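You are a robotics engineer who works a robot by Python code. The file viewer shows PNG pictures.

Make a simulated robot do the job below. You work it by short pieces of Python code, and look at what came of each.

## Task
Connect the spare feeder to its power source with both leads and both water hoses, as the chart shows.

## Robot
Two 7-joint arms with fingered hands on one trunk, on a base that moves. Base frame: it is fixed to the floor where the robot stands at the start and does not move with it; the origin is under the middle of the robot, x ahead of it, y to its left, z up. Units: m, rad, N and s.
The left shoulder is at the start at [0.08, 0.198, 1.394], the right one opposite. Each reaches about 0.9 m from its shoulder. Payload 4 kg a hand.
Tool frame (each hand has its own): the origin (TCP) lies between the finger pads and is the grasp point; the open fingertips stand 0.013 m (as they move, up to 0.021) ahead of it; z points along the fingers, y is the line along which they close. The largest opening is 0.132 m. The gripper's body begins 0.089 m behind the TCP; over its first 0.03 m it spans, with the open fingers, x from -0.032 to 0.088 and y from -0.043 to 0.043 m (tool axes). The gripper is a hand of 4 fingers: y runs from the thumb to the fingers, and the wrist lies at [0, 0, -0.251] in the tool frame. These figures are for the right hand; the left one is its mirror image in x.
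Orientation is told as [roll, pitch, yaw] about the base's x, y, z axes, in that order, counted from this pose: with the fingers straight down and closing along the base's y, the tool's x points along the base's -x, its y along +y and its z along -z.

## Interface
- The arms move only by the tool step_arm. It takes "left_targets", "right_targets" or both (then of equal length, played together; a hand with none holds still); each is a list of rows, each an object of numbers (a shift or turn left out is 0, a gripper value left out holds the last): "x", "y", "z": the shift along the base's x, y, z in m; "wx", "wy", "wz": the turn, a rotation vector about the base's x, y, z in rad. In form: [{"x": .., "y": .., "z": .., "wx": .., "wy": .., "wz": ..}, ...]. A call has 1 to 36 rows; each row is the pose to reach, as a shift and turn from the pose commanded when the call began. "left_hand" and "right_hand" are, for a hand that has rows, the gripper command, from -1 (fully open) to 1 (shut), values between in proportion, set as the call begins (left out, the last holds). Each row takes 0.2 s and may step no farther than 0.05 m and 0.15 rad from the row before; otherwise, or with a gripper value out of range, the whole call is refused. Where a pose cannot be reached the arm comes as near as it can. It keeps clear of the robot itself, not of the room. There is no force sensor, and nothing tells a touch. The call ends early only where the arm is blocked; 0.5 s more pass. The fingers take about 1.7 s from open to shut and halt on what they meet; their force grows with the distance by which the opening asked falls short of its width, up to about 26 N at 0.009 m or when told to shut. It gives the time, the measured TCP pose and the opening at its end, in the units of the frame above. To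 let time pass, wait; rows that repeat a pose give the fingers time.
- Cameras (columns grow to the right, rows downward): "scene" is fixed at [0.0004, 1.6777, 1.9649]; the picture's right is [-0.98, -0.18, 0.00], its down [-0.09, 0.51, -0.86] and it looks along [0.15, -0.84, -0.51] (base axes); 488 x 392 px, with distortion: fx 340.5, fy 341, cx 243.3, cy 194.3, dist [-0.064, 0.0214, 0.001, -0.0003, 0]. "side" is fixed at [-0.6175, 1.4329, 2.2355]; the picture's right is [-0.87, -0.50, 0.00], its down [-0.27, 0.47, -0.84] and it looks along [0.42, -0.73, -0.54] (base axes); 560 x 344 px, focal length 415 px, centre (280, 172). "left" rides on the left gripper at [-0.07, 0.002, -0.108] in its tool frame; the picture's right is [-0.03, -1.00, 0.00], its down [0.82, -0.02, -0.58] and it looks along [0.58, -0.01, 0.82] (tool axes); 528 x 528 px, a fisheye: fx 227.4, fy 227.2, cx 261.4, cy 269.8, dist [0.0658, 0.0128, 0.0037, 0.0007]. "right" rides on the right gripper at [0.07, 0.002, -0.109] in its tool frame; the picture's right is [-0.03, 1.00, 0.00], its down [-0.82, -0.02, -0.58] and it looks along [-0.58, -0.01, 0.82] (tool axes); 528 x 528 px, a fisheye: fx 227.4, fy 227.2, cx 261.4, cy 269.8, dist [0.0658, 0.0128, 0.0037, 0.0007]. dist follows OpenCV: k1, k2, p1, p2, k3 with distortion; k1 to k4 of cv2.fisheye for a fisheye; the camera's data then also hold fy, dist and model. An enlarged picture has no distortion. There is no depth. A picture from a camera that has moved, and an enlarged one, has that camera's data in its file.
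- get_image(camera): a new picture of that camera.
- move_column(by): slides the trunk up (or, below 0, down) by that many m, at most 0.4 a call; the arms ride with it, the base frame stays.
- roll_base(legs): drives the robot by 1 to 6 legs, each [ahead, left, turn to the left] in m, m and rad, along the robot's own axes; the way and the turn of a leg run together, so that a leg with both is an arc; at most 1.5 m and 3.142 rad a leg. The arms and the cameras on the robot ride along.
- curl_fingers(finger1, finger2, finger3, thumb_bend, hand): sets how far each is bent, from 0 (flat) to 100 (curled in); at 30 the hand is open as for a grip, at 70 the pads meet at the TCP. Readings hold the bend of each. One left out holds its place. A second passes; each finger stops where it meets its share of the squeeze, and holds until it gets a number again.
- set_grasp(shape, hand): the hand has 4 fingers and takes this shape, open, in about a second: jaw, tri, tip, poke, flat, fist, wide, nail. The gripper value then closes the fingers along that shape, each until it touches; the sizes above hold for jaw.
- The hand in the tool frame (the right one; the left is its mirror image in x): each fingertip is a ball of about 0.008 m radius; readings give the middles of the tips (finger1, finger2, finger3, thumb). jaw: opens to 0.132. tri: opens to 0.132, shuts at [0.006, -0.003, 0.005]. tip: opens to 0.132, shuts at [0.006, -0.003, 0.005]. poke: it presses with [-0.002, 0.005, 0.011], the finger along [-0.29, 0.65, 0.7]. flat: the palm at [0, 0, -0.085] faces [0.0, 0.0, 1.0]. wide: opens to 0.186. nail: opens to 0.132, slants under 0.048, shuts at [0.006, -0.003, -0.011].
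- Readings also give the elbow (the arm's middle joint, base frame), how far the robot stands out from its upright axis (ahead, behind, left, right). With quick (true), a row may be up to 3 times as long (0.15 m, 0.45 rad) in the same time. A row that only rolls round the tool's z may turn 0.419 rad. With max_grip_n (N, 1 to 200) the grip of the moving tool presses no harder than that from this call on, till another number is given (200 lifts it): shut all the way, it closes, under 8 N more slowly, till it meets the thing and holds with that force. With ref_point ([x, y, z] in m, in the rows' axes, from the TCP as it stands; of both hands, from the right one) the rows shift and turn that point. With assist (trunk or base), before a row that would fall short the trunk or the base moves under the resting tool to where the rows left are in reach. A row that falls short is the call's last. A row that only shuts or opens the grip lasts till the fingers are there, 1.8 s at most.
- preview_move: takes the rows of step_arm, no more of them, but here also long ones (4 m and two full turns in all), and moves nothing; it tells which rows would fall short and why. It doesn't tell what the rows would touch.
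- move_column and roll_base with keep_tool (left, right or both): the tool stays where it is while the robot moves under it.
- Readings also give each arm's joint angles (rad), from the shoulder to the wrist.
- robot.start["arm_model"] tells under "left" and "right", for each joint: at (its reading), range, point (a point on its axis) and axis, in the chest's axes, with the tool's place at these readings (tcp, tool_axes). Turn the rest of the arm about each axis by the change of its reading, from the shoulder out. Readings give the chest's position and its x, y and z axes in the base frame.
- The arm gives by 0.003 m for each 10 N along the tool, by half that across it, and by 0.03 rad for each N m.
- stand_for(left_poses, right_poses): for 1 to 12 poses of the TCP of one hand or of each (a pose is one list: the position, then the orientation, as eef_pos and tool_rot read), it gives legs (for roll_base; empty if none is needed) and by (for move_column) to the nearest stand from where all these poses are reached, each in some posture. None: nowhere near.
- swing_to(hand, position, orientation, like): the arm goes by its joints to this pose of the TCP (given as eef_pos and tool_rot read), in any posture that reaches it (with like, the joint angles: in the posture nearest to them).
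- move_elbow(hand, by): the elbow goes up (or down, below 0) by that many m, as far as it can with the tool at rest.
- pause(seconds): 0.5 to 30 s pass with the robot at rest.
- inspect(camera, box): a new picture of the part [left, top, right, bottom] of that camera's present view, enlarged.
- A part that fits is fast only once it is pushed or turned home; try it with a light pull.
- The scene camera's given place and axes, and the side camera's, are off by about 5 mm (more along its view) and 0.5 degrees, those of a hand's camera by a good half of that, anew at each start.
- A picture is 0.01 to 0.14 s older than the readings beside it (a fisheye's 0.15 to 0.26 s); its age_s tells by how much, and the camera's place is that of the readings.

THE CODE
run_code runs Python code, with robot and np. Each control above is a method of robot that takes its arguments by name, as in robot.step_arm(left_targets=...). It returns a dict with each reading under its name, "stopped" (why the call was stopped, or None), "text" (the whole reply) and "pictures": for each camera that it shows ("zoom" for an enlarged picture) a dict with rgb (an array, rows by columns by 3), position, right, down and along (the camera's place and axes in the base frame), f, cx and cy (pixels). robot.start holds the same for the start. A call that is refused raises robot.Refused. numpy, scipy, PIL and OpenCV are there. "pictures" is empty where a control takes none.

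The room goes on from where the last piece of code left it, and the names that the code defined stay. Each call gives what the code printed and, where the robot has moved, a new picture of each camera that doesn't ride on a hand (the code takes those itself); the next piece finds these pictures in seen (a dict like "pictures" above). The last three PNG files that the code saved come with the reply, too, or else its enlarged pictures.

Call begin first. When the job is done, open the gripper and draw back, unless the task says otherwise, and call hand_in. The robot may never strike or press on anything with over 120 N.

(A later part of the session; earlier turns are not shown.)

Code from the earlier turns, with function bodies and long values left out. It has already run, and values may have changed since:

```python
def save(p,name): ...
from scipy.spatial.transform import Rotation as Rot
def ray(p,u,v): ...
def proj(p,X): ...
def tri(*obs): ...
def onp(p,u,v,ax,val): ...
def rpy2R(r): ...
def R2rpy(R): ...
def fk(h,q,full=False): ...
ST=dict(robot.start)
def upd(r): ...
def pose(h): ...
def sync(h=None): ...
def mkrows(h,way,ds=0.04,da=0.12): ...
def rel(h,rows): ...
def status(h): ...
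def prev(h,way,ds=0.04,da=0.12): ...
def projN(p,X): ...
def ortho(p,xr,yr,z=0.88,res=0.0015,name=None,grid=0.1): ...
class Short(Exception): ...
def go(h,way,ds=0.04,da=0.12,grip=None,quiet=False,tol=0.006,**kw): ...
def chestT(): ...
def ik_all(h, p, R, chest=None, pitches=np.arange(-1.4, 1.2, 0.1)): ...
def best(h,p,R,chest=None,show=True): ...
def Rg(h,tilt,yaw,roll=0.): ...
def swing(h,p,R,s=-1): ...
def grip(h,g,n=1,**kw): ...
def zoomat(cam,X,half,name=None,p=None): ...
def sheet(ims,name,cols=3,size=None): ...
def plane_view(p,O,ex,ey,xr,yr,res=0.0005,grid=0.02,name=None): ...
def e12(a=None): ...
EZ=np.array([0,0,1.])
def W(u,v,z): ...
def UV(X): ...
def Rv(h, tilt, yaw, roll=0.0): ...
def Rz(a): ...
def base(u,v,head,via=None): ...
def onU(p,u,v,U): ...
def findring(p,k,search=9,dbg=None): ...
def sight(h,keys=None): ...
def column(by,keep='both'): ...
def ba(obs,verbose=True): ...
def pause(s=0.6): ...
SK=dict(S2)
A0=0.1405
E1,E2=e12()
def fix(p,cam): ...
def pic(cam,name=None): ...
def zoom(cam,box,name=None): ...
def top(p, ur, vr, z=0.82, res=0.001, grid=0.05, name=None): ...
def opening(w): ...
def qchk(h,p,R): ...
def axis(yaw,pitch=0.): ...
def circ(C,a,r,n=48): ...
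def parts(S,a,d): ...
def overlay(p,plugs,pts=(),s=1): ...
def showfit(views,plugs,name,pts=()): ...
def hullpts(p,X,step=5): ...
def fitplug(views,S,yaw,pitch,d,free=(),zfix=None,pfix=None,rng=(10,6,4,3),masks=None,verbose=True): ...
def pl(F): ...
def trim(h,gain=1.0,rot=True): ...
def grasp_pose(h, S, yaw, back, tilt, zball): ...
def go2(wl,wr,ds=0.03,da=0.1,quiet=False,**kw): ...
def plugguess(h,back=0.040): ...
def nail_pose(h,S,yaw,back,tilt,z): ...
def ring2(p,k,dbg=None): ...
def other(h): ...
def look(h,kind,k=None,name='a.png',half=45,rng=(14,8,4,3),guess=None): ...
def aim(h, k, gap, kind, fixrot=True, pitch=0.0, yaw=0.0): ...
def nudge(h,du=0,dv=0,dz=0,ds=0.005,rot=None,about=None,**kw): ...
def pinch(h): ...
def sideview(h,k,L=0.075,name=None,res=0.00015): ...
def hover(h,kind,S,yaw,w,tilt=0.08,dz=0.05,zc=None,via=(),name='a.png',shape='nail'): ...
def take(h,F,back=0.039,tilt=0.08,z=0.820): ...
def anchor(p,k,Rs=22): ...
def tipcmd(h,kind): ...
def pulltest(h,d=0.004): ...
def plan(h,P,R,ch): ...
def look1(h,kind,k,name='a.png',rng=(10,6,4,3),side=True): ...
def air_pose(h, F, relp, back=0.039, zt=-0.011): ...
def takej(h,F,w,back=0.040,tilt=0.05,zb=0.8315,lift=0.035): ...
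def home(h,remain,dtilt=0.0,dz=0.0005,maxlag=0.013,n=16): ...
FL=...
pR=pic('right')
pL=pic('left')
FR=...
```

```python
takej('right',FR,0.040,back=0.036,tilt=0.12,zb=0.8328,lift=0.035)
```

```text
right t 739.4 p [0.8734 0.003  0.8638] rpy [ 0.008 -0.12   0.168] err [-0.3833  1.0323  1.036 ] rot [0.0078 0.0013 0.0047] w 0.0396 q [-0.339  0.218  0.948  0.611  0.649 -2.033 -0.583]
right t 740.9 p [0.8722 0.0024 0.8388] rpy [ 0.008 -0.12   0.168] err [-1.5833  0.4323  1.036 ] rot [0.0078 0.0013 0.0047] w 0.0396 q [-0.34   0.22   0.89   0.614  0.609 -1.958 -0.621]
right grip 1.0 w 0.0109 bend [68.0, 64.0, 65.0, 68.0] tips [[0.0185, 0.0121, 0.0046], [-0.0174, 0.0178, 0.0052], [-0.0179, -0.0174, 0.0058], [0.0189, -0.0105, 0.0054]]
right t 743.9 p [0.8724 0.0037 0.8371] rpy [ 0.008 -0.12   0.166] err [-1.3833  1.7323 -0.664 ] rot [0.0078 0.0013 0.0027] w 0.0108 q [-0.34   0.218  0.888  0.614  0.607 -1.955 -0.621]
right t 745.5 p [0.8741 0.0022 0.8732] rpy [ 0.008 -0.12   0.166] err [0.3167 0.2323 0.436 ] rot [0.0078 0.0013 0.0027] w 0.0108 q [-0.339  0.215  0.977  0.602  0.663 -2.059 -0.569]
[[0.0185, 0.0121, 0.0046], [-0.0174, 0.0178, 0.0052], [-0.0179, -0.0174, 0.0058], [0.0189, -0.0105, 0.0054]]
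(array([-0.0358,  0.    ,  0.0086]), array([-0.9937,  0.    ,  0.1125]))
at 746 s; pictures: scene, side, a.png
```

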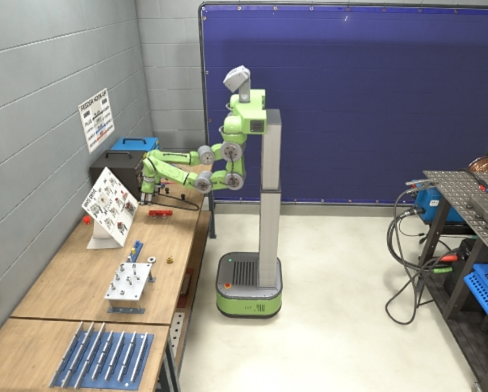

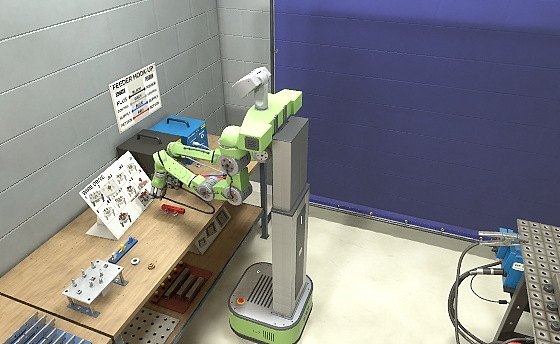

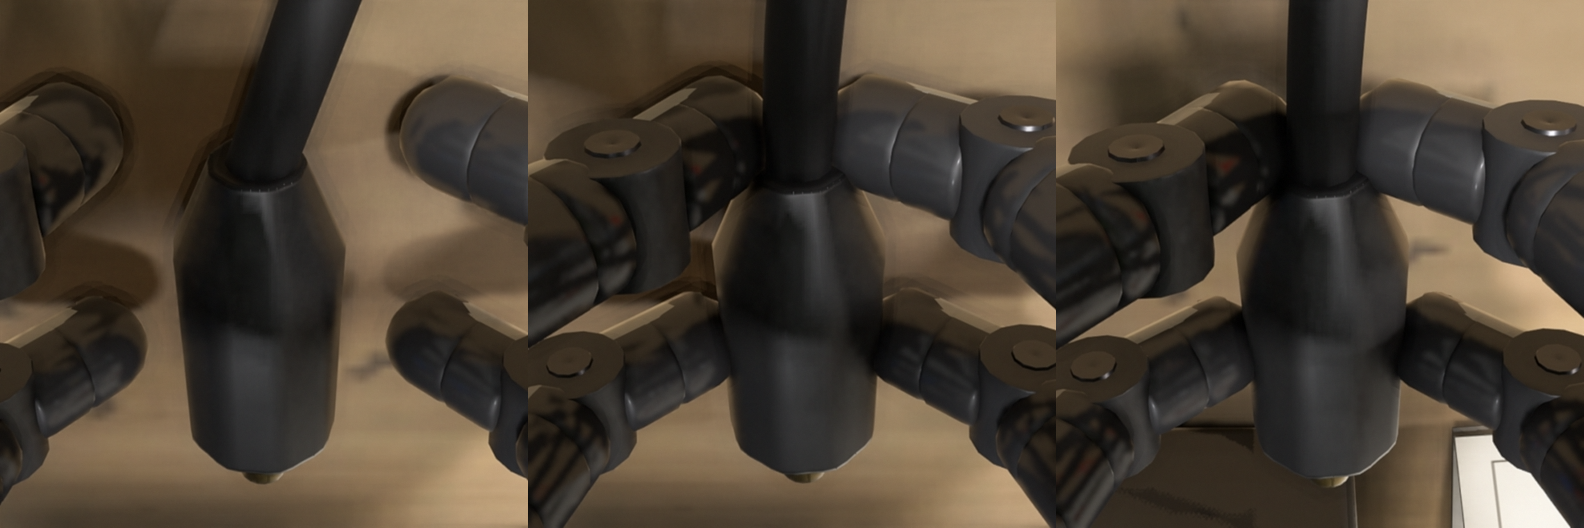

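```python
go2([(W(0.865,0.047,0.92),Rv('left',0.22,A0+0.10)),(W(0.865,0.07,1.0),Rv('left',0.15,A0+0.08)),(W(0.865,0.09,1.05),Rv('left',0.13,A0+0.05))],
    [(W(0.865,-0.12,0.92),Rv('right',0.18,A0)),(W(0.865,-0.125,1.0),Rv('right',0.15,A0-0.03)),(W(0.865,-0.16,1.05),Rv('right',0.13,A0-0.05))],ds=0.012,da=0.04)
pause(1.0)
print(ST['left_gripper_width'],ST['right_gripper_width'])
z1=zoomat('scene',W(0.75,-0.1,0.93),55);z2=zoomat('side',W(0.75,-0.1,0.93),60)
sheet([z1,z2,pic('left'),pic('right')],'a.png',2)
```

```text
left t 750.5 p [0.8434 0.2109 1.0494] rpy [ 0.004  0.128 -2.948] err [-0.4729  0.6538 -0.6   ] rot [-0.0043  0.0012  0.0026] w 0.0139 q [-0.028  0.208  1.48   0.414  1.047 -2.59  -0.44 ]
right t 750.5 p [ 0.8792 -0.0369  1.0507] rpy [ 0.    -0.128  0.094] err [0.3175 0.3903 0.7   ] rot [-0.0002  0.002   0.0035] w 0.0108 q [-0.274  0.307  1.419  0.344  0.963 -2.527 -0.264]
0.0139 0.0108
at 752 s; pictures: scene, side, a.png
```

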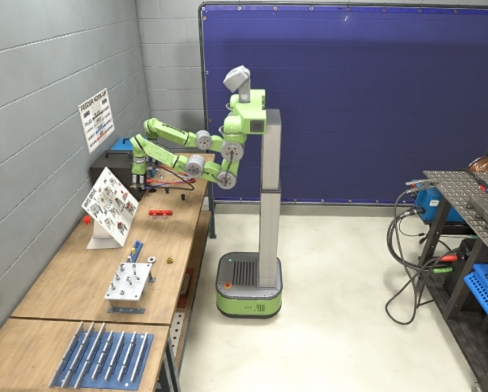

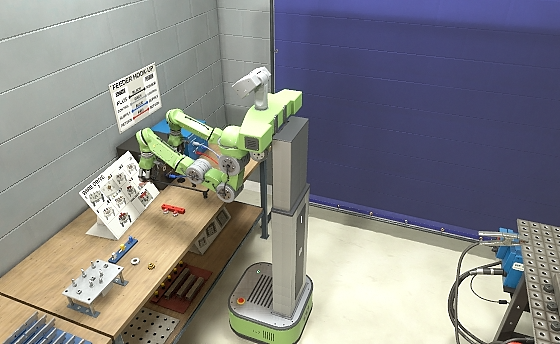

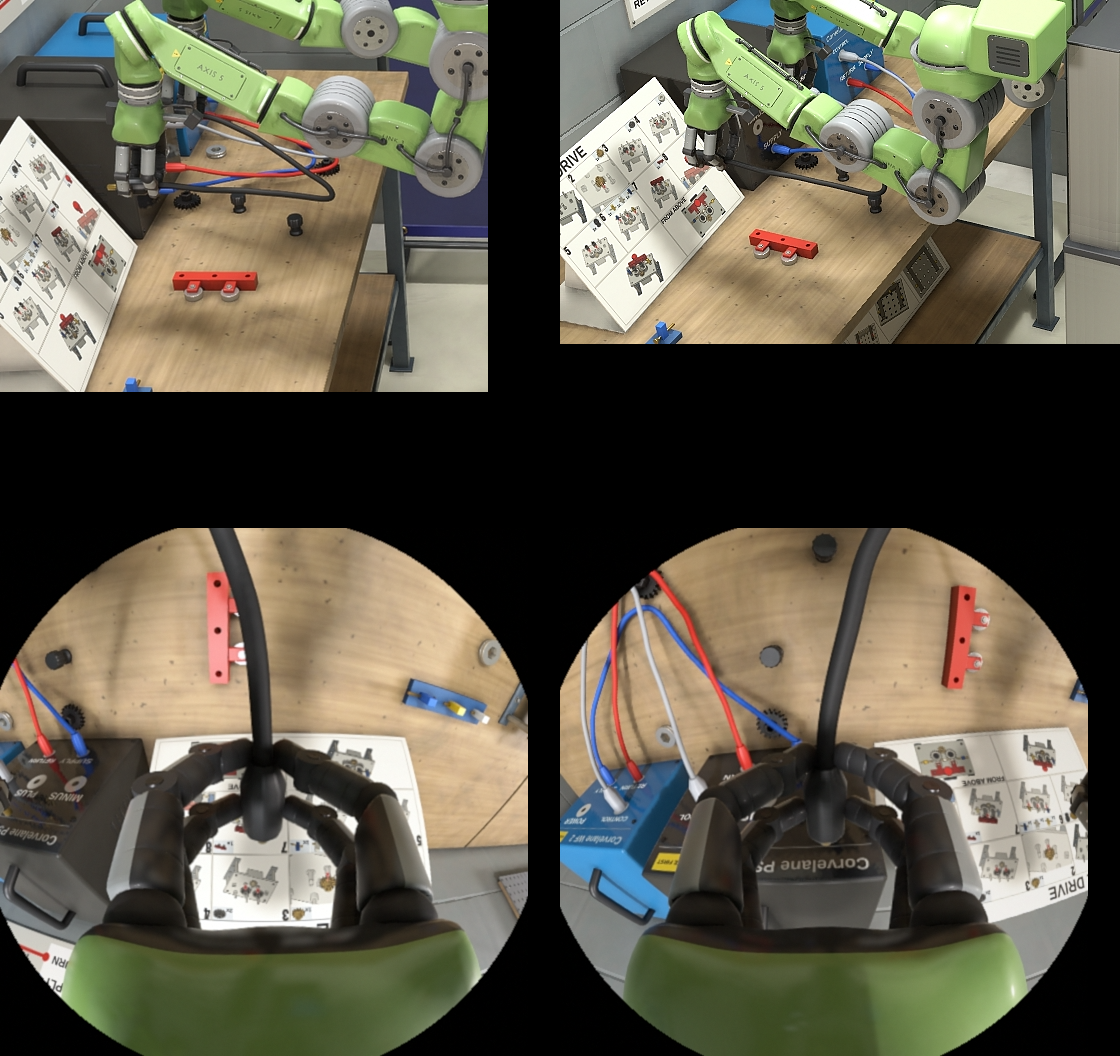

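```python
go2((W(0.865,0.0835,1.05),Rv('left',0.13,A0+0.02)),(W(0.865,-0.2715,1.05),Rv('right',0.13,A0-0.02)),ds=0.012,da=0.04)
base(0.27,-0.417,A0);pause(1.0)
status('left');status('right');print(UV(pose('left')[0]),UV(pose('right')[0]))
z1=zoomat('scene',W(0.75,-0.4,0.93),50);z2=zoomat('side',W(0.75,-0.4,0.93),55)
sheet([z1,z2,pic('left'),pic('right')],'a.png',2)
```

```text
left t 754.1 p [0.8457 0.2041 1.0499] rpy [ 0.006  0.129 -2.981] err [ 0.9168  0.2898 -0.1   ] rot [-0.006   0.     -0.0007] w 0.0139 q [-0.037  0.211  1.478  0.412  1.056 -2.592 -0.459]
right t 754.1 p [ 0.8939 -0.148   1.0515] rpy [ 0.005 -0.129  0.12 ] err [-0.5967 -0.3084  1.5   ] rot [0.0048 0.0016 0.0001] w 0.0108 q [-0.044  0.208  1.501  0.386  1.037 -2.569 -0.466]
[[0.0035210521997830063, -0.32283052231295734, 0.0]]
 None [0.3328, -0.3775, 0.141] [ 0.2788 -0.4186  1.2863]
left t 757.5 p [ 0.8936 -0.1176  1.0503] rpy [ 0.008  0.13  -2.978] err [-1.  -4.2  1.1] rot [0.002  0.0003 0.0003] w 0.0139 q [-0.037  0.209  1.48   0.414  1.056 -2.59  -0.459]
right t 757.5 p [ 0.9443 -0.4673  1.05  ] rpy [ 0.004 -0.131  0.125] err [-0.5 -2.4 -1.4] rot [0.002  0.0002 0.0003] w 0.0108 q [-0.044  0.213  1.497  0.386  1.035 -2.571 -0.471]
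[ 0.8683 -0.2416  1.0503] [ 0.8696 -0.5949  1.05  ]
at 758 s; pictures: scene, side, a.png
```

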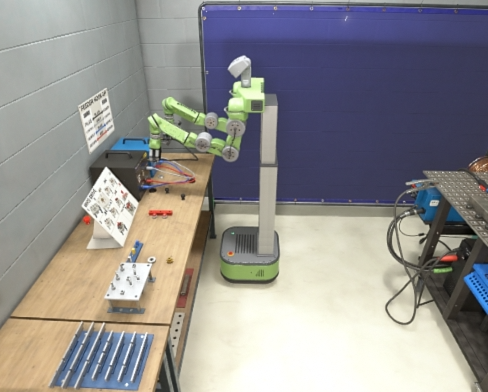

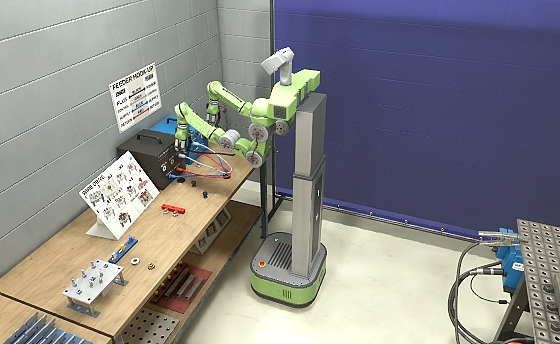

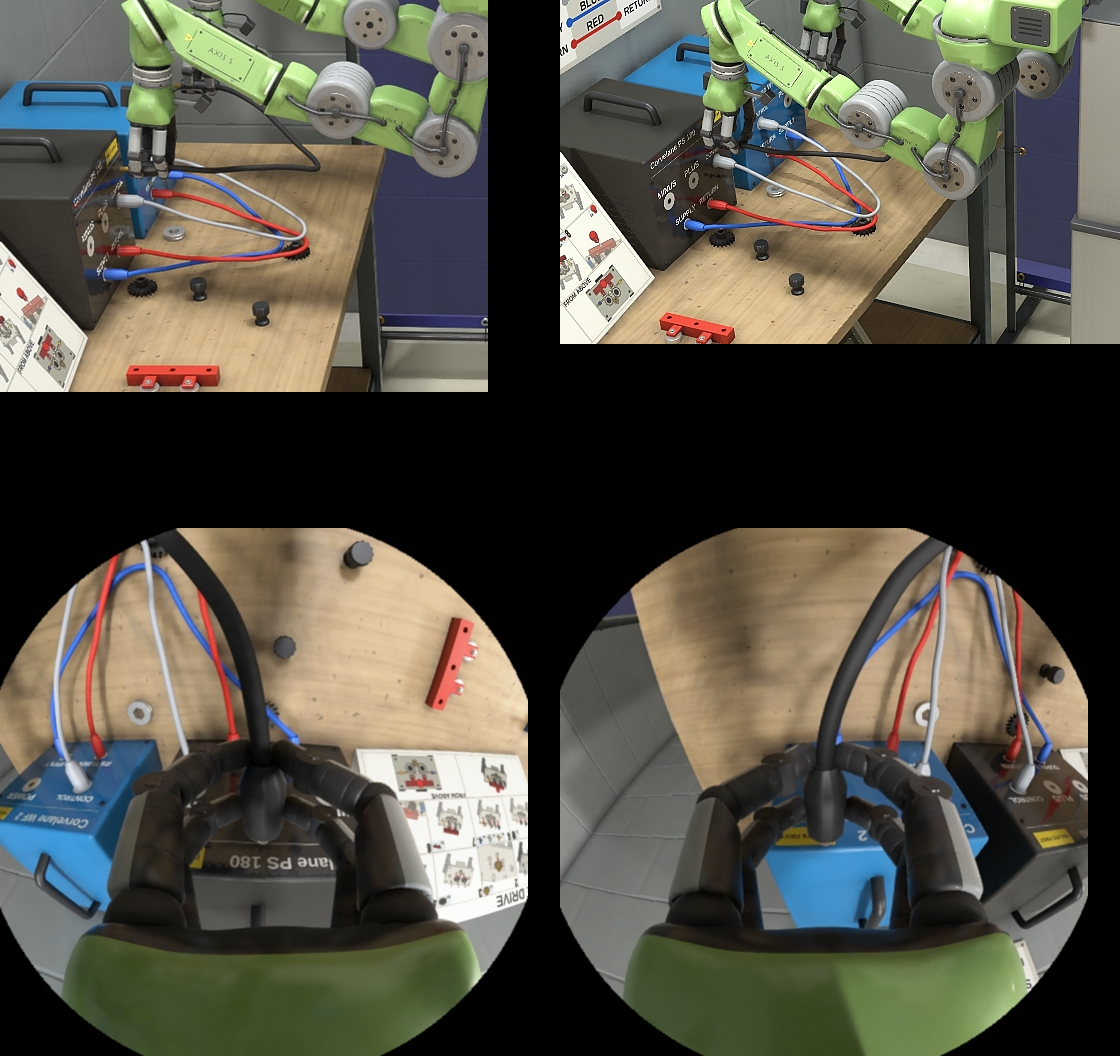

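```python
pa,Ra=aim('left','PLUS',0.015,'black');print(UV(pa),Rot.from_matrix(Ra@Rv('left',0,A0).T).as_rotvec())
go2([(pa-E1*0.015+EZ*0.03,Ra),(pa,Ra)],[(W(0.84,-0.50,1.02),Rv('right',0.2,A0+0.1)),(W(0.84,-0.47,1.01),Rv('right',0.2,A0+0.2))],ds=0.012,da=0.04)
trim('left');pause(1.0)
sheet([pic('right'),zoomat('right',SK['PLUS']-E1*0.03,45),zoomat('left',SK['PLUS']-E1*0.03,60)],'a.png',3)
```

```text
[ 0.8949 -0.2394  0.9545] [ 0.0065 -0.1159  0.0006]
left t 760.3 p [ 0.9205 -0.1138  0.9539] rpy [ 0.011  0.114 -3.001] err [ 0.881  -2.1265 -0.5506] rot [-0.0014  0.0015 -0.0012] w 0.0139 q [-0.038  0.237  1.152  0.557  0.852 -2.313 -0.684]
right t 760.3 p [ 0.8972 -0.35    1.0091] rpy [-0.004 -0.204  0.34 ] err [-0.3407 -2.2634 -0.9   ] rot [-0.0024 -0.0051 -0.0013] w 0.0109 q [-0.304 -0.01   1.494  0.602  0.888 -2.405 -0.559]
left t 761.1 p [ 0.918  -0.1121  0.9553] rpy [ 0.011  0.116 -3.003] err [-1.619  -0.4265  0.8494] rot [-0.0011 -0.0005 -0.0032] w 0.0139 q [-0.033  0.229  1.161  0.562  0.855 -2.316 -0.688]
at 762 s; pictures: scene, side, a.png
```

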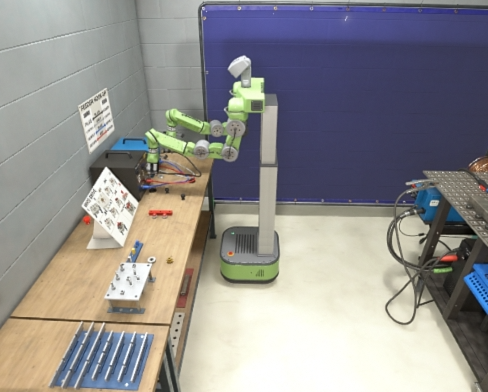

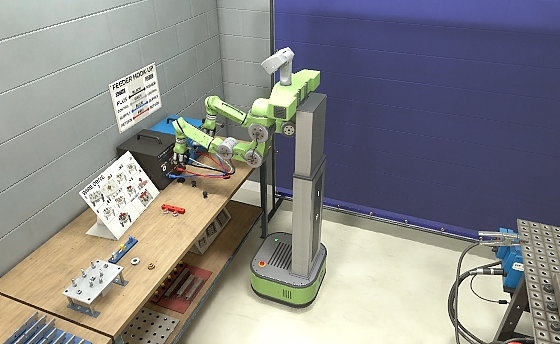

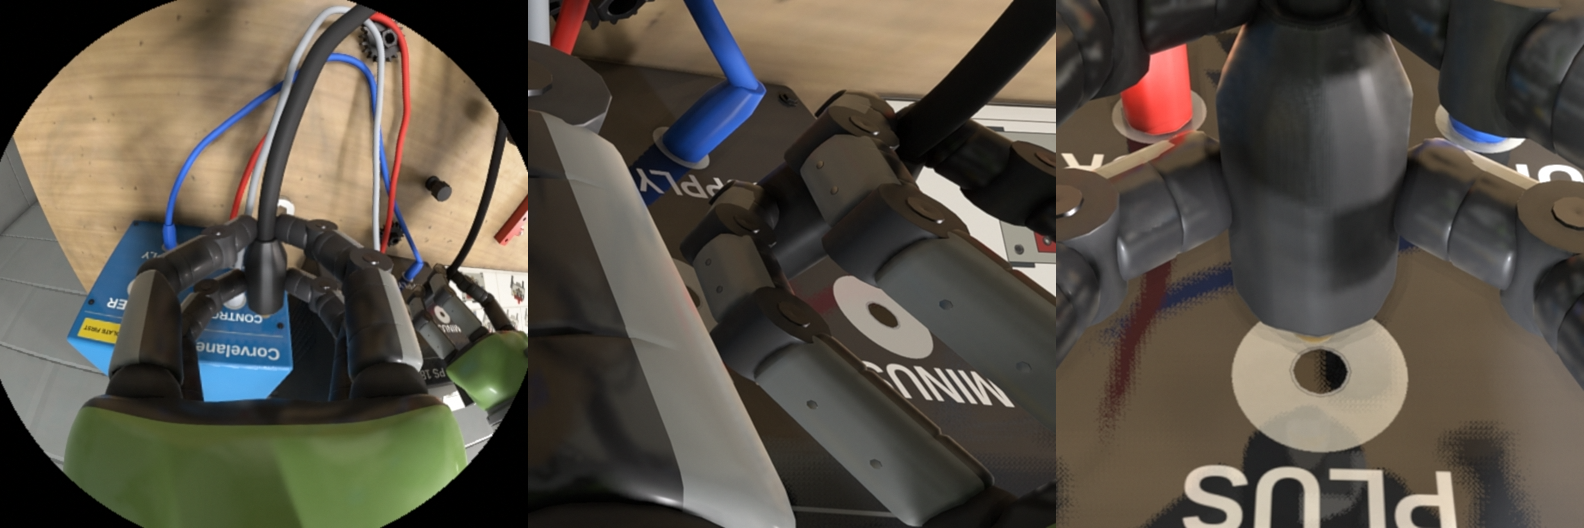

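```python
go('right',[(W(0.86,-0.46,1.10),Rv('right',0.25,A0+0.2)),(W(0.94,-0.45,1.10),Rv('right',0.2,A0+0.3))],ds=0.015,da=0.05);pause(1.0)
sheet([pic('right'),zoomat('right',SK['PLUS']-E1*0.03,45)],'b.png',2)
r=look('left','black','PLUS')
```

```text
right t 765.2 p [ 0.9934 -0.3155  1.0987] rpy [ 0.005 -0.197  0.437] err [-0.3545 -1.5702 -1.3   ] rot [ 0.0032  0.0048 -0.0025] w 0.0109 q [-0.272  0.738  1.051  0.284  0.913 -2.389 -0.689]
  ring n 120 shift [-0.383  -1.2258 -1.3892]
  ring n 93 shift [-0.6364 -0.981  -0.9545]
S [ 0.9324 -0.2411  0.9515] yaw 0.052 pitch -0.074 {} n 198 med 0.4
  in hand [38.3954  1.4034  8.1861] [ 0.981  -0.0535  0.1864]
  tip-socket mm [-15.1332  -0.8312   0.2606] shoulder [-31.0678  -1.6558   1.4479]
at 766 s; pictures: scene, side, b.png, a.png
```

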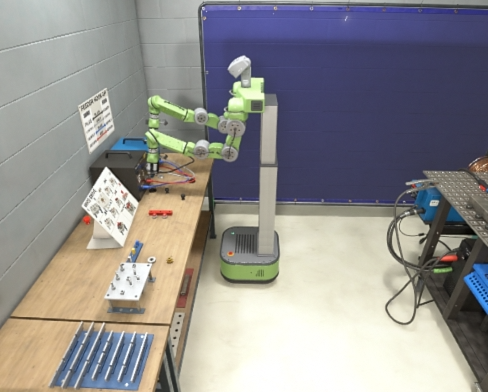

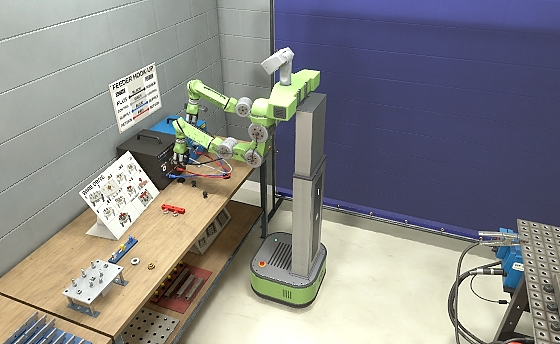

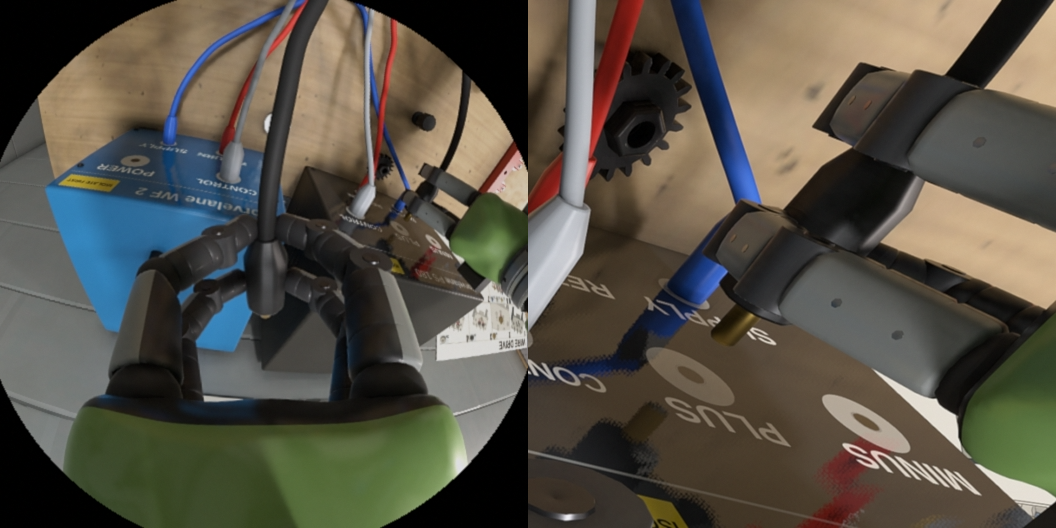

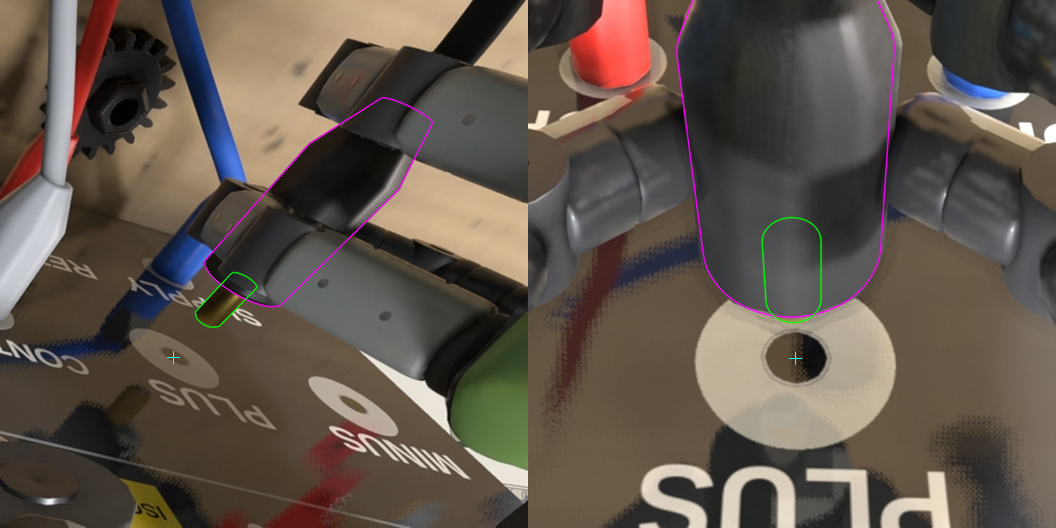

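```python
pa,Ra=aim('left','PLUS',0.004,'black');print(UV(pa),Rot.from_matrix(Ra@Rv('left',0,A0).T).as_rotvec())
go('left',[(pa-E1*0.006,Ra),(pa,Ra)],ds=0.004,da=0.03);pause(1.0)
r=look('left','black','PLUS')
```

```text
[ 0.9044 -0.2359  0.9508] [ 0.0136 -0.1879 -0.0526]
left t 767.4 p [ 0.9274 -0.1058  0.9502] rpy [ 0.008  0.188 -3.055] err [-1.103   1.118  -0.6488] rot [-0.0001  0.0002 -0.0019] w 0.0139 q [-0.021  0.187  1.134  0.656  0.81  -2.234 -0.803]
  ring n 120 shift [-0.5142 -1.2738 -1.4975]
  ring n 58 shift [0.2016 0.6229 0.2842]
S [ 0.9419 -0.239   0.9507] yaw -0.017 pitch 0.016 {} n 204 med 0.63
  in hand [38.4561  2.1671  6.7609] [ 0.9846 -0.0384  0.1708]
  tip-socket mm [-5.6048  0.1349  0.9142] shoulder [-21.6005   0.4051   0.66  ]
at 768 s; pictures: scene, side, a.png
```

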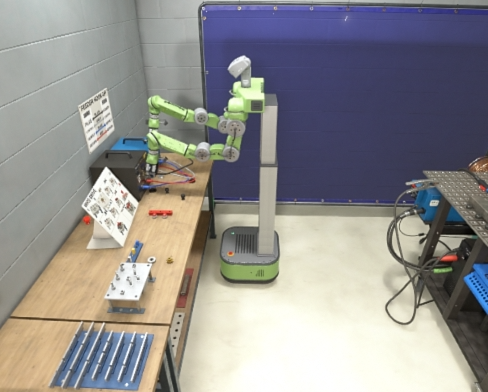

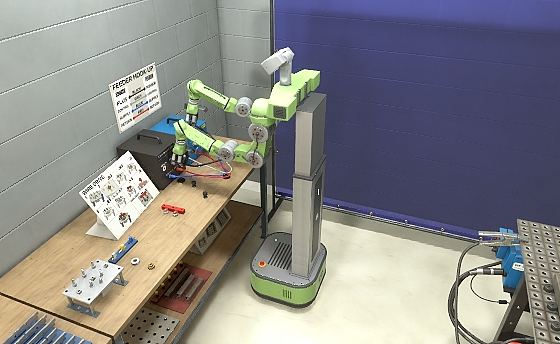

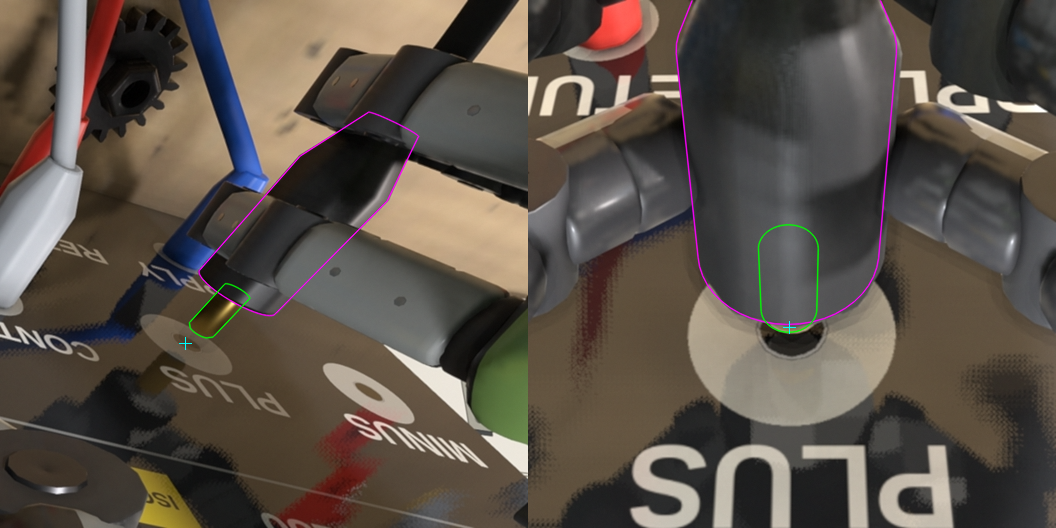

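```python
zo=zoomat('left',SK['PLUS']-E1*0.003,35);zs=zoomat('right',SK['PLUS']-E1*0.008,22)
a=plane_view(zo,SK['PLUS'],-E2,-EZ,(-0.022,0.022),(-0.022,0.022),res=0.00008,grid=0.005)
b=plane_view(zs,SK['PLUS'],-E2,-EZ,(-0.022,0.022),(-0.022,0.022),res=0.00008,grid=0.005)
sheet([a,b,zo,zs],'a.png',2)
```

```text
at 768 s; pictures: a.png
```

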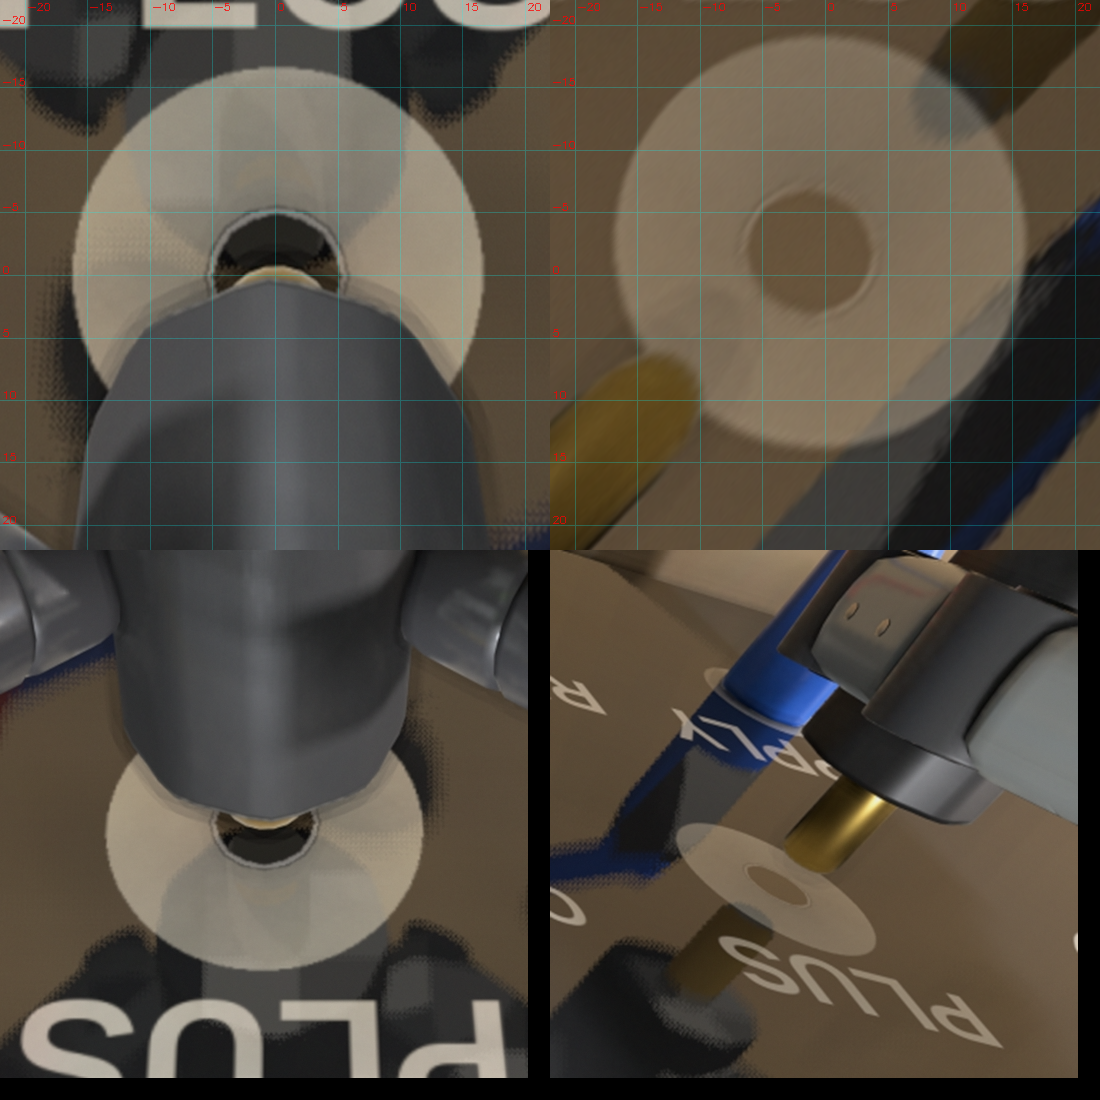

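```python
u0=UV(pose('left')[0])[0]
nudge('left',0.003,-0.0002,-0.0006,ds=0.002,tol=0.03,quiet=True)
nudge('left',0.008,0,0,ds=0.002,tol=0.03);pause(0.9)
adv=UV(pose('left')[0])[0]-u0;print('adv',adv*1000)
r=look('left','black','PLUS')
```

```text
left t 770.4 p [ 0.937  -0.1073  0.9506] rpy [ 0.005  0.188 -3.053] err [-2.4226 -1.7244  0.3512] rot [0.0029 0.0005 0.0007] w 0.0138 q [-0.023  0.241  1.089  0.628  0.792 -2.21  -0.817]
adv 9.705407521561904
  ring n 115 shift [-0.4727 -1.2982 -1.5026]
  ring n 61 shift [0.4793 0.2059 0.6879]
S [ 0.9517 -0.2402  0.9508] yaw 0.002 pitch -0.000 {} n 170 med 0.57
  in hand [38.3973  0.6416  7.1429] [ 0.981  -0.0545  0.1864]
  tip-socket mm [ 4.2098 -0.7362  0.7596] shoulder [-11.7902  -0.7629   0.7598]
at 771 s; pictures: scene, side, a.png
```

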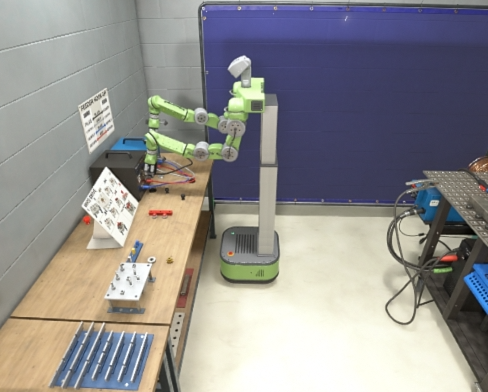

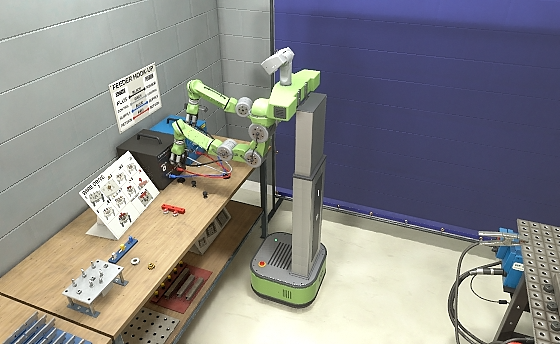

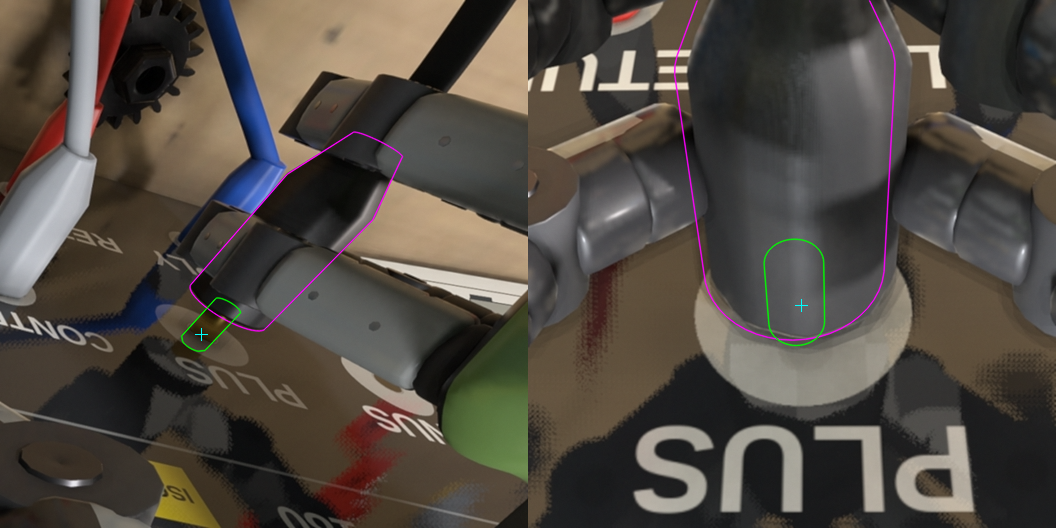

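```python
home('left',0.0118,dtilt=0,dz=0.0);pause(0.9)
r=look('left','black','PLUS',guess=(SK['PLUS']-E1*0.001,axis(0,0.0)))
_=sideview('left','PLUS',name='sv.png')
```

```text
adv 1.0 lag 3.6 [-0.7021  1.5512] 0.0138
   adv 3.8 lag 2.8 [-0.09    0.3512] 0.0138
   adv 5.2 lag 3.4 [-0.2861  1.2512] 0.0138
   adv 6.3 lag 4.3 [0.6631 1.0512] 0.0139
   adv 6.4 lag 6.2 [-0.4541  0.4512] 0.0139
   adv 7.4 lag 7.2 [0.41   0.5512] 0.0139
   adv 10.9 lag 5.7 [-0.3912  0.2512] 0.0139
   adv 11.2 lag 7.4 [-0.5322  0.2512] 0.0139
   adv 11.4 lag 9.2 [-0.5602  0.4512] 0.0139
home
  ring n 69 shift [-6.9533  0.407  -3.0964]
  ring n 70 shift [-0.3258  0.7738 -0.453 ]
S [ 0.9602 -0.2393  0.9519] yaw -0.010 pitch -0.060 {} n 177 med 0.77
  in hand [36.1927  1.555   5.1707] [ 0.9701 -0.0464  0.2382]
  tip-socket mm [12.6557 -0.0711  0.9748] shoulder [-3.3148  0.0945  1.9324]
  ring n 64 shift [-6.9276  0.3556 -3.1343]
  ring n 69 shift [-0.3175  0.8297 -0.4445]
at 778 s; pictures: scene, side, a.png, sv.png
```

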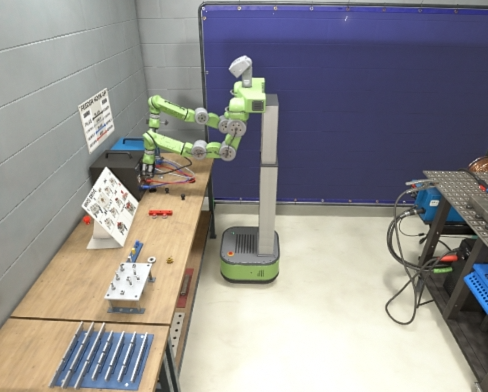

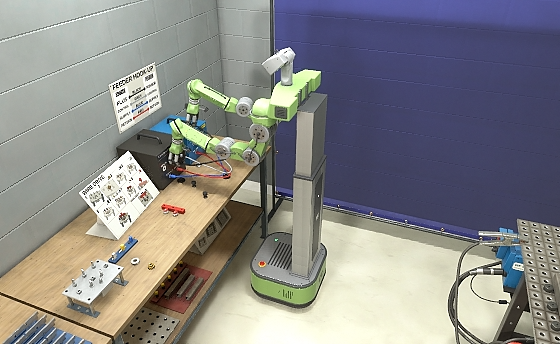

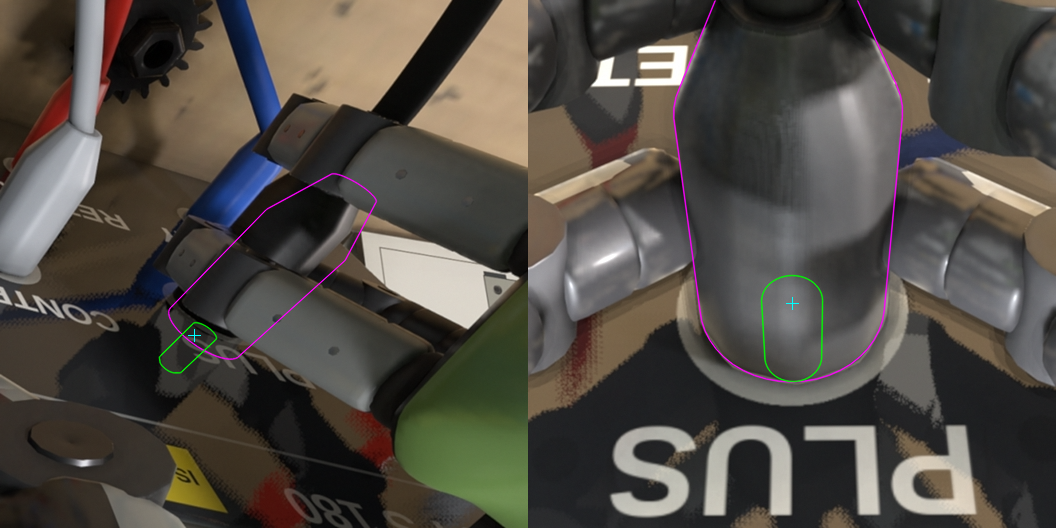

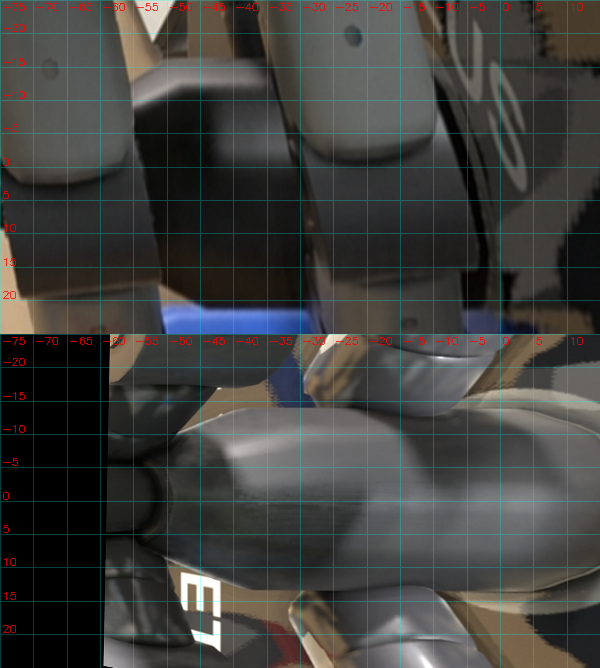

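```python
pulltest('left',0.003)
grip('left',opening(0.045),n=2)
nudge('left',-0.012,0,0.05,ds=0.01);pause(0.9)
_=sideview('left','PLUS',name='sv.png')
r=look('left','black','PLUS',guess=(SK['PLUS']-E1*0.001,axis(0,0.0)))
```

```text
pull: hand moved 0.4 of 3.0
left grip 0.31818181818181823 w 0.0461 bend [56.0, 56.0, 56.0, 56.0] tips [[-0.0174, 0.031, 0.0049], [0.0178, 0.0296, 0.0055], [0.0187, -0.0311, 0.0046], [-0.0186, -0.0311, 0.0051]]
left t 783.8 p [ 0.935  -0.1039  1.0014] rpy [ 0.005  0.191 -3.059] err [-0.8182  1.7805  0.9   ] rot [ 0.0031 -0.0025 -0.0053] w 0.046 q [-0.019  0.276  1.208  0.553  0.878 -2.337 -0.738]
  ring n 84 shift [ 1.3921 -0.2646  0.3725]
  ring n 68 shift [0.2615 1.2258 0.2078]
  ring n 84 shift [ 1.4256 -0.3102  0.3424]
  ring n 68 shift [0.2747 1.2551 0.2192]
S [ 0.9638 -0.2384  0.949 ] yaw 0.030 pitch -0.021 {} n 219 med 0.54
  in hand [41.7792  1.3164 61.2041] [ 0.9738 -0.0884  0.2094]
  tip-socket mm [16.2958  1.4791 -1.2932] shoulder [ 0.3063  1.0054 -0.9552]
at 785 s; pictures: scene, side, sv.png, a.png
```

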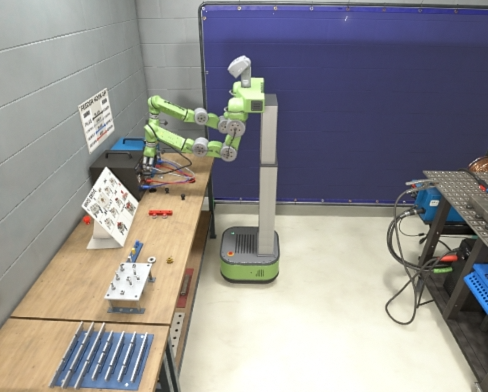

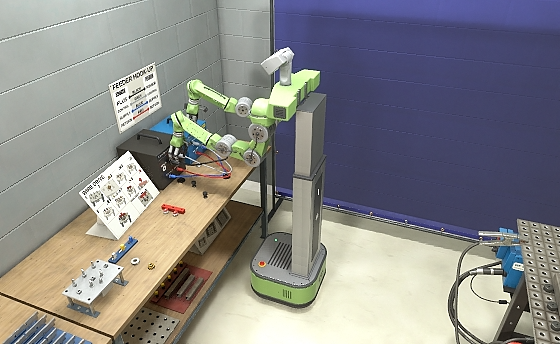

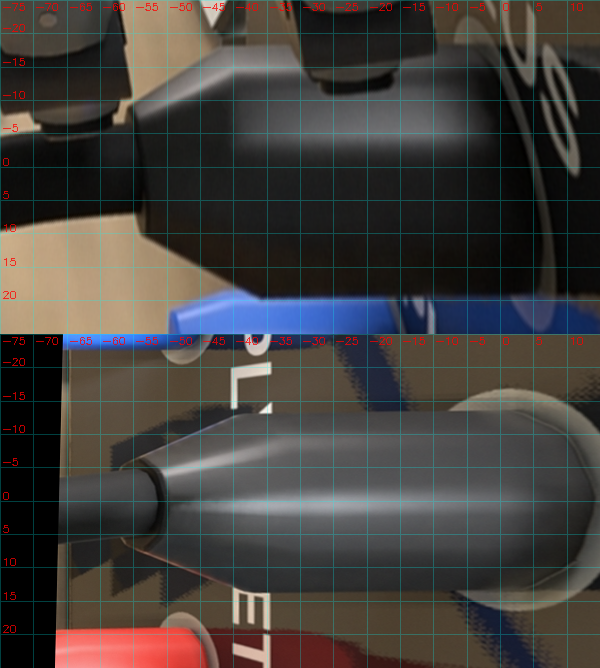

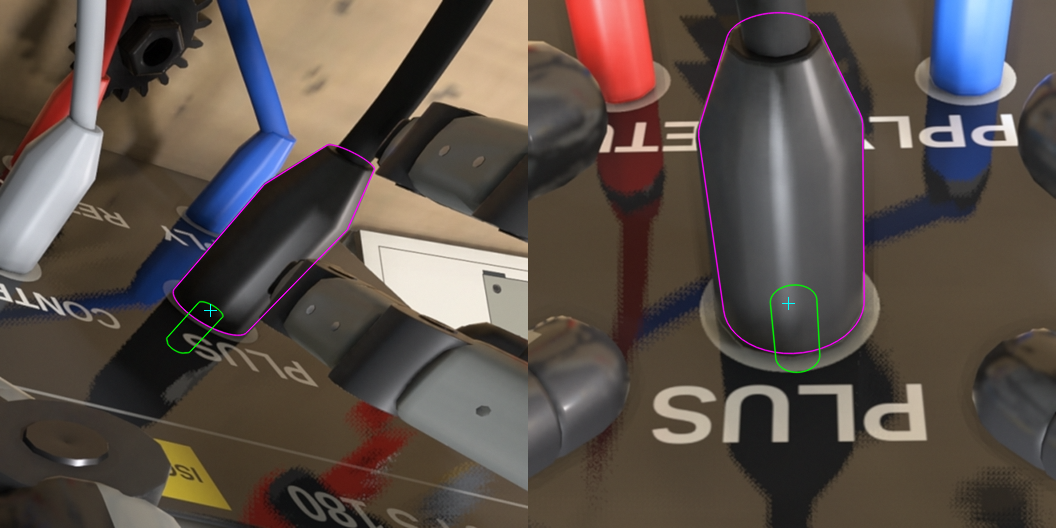

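```python
go('left',(W(0.88,-0.24,1.06),Rv('left',0.25,A0)),ds=0.02,quiet=True)
pa,Ra=aim('right','POWER',0.015,'black');print(UV(pa))
go('right',[(W(0.86,-0.48,1.10),Rv('right',0.25,A0+0.15)),(W(0.86,-0.594,1.04),Rv('right',0.15,A0)),(pa-E1*0.015+EZ*0.02,Ra),(pa,Ra)],ds=0.015,da=0.05)
way=[(W(0.86,-0.34,1.07),Rv('left',0.5,A0-0.8)),(W(0.88,-0.42,1.05),Rv('left',0.7,A0-1.52)),(W(0.885,-0.44,1.01),Rv('left',0.7,A0-1.52))]
prev('left',way)
sheet([zoomat('scene',W(0.75,-0.4,0.93),50),pic('left')],'a.png',2)
```

```text
[ 0.8961 -0.5942  0.9545]
right t 790.8 p [ 0.9706 -0.4654  0.9537] rpy [ 0.015 -0.111  0.14 ] err [ 0.1399 -2.5021 -0.8083] rot [0.0015 0.0019 0.0012] w 0.0109 q [-0.031  0.232  1.243  0.426  0.812 -2.236 -0.737]
every row is in reach
left fingertips at the last pose, as now bent (base frame): [[0.904, -0.307, 0.995], [0.911, -0.334, 1.018], [0.97, -0.322, 1.019], [0.965, -0.295, 0.995]]
at 791 s; pictures: scene, side, a.png
```

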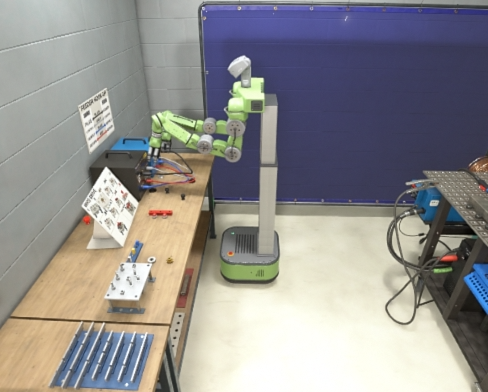

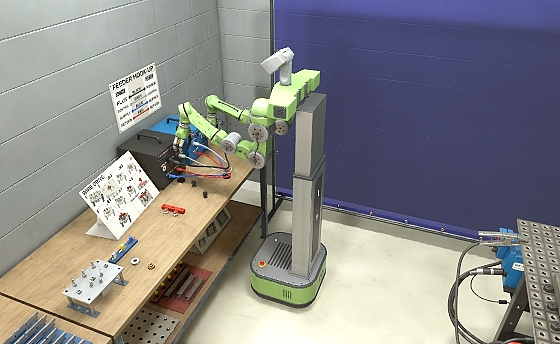

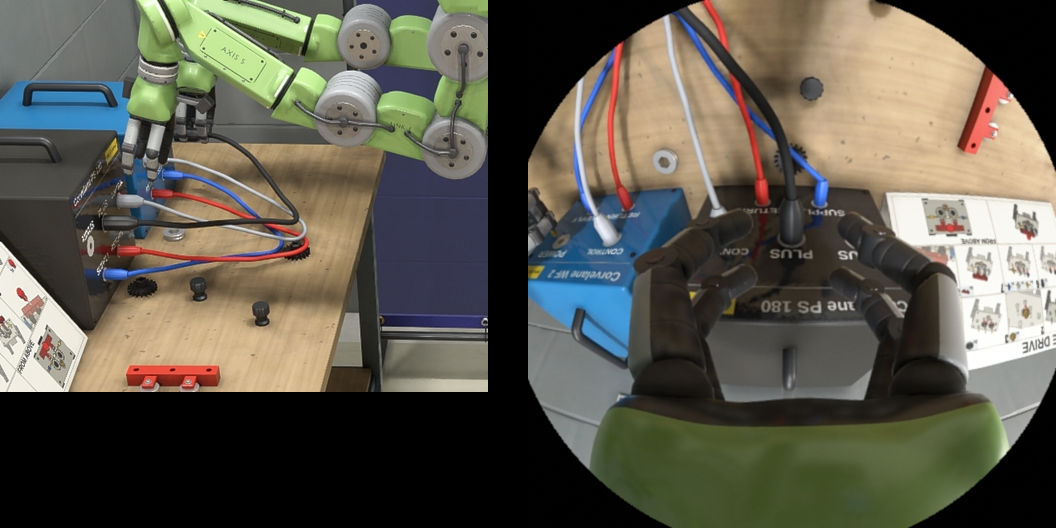

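```python
go('left',way,ds=0.025,da=0.1,grip=opening(0.085));pause(1.0)
r=look('right','black','POWER')
sheet([pic('left'),pic('right')],'b.png',2)
```

```text
left t 795.3 p [ 0.9357 -0.3134  1.0108] rpy [-0.005  0.703  1.76 ] err [-2.1961 -1.6695  0.8   ] rot [-0.0022 -0.0043  0.0011] w 0.0826 q [-0.11   0.318  0.988  0.675  1.499 -2.22  -1.97 ]
  ring n 120 shift [ 0.4672  0.3275 -0.4736]
  ring n 67 shift [1.0411 1.791  1.5434]
S [ 0.9357 -0.5963  0.9495] yaw -0.027 pitch -0.021 {} n 232 med 0.54
  in hand [-39.3843   0.1745   8.7939] [-0.9906 -0.0305  0.1333]
  tip-socket mm [-11.9611  -2.5686  -0.8358] shoulder [-27.9517  -2.1392  -0.4956]
at 796 s; pictures: scene, side, a.png, b.png
```

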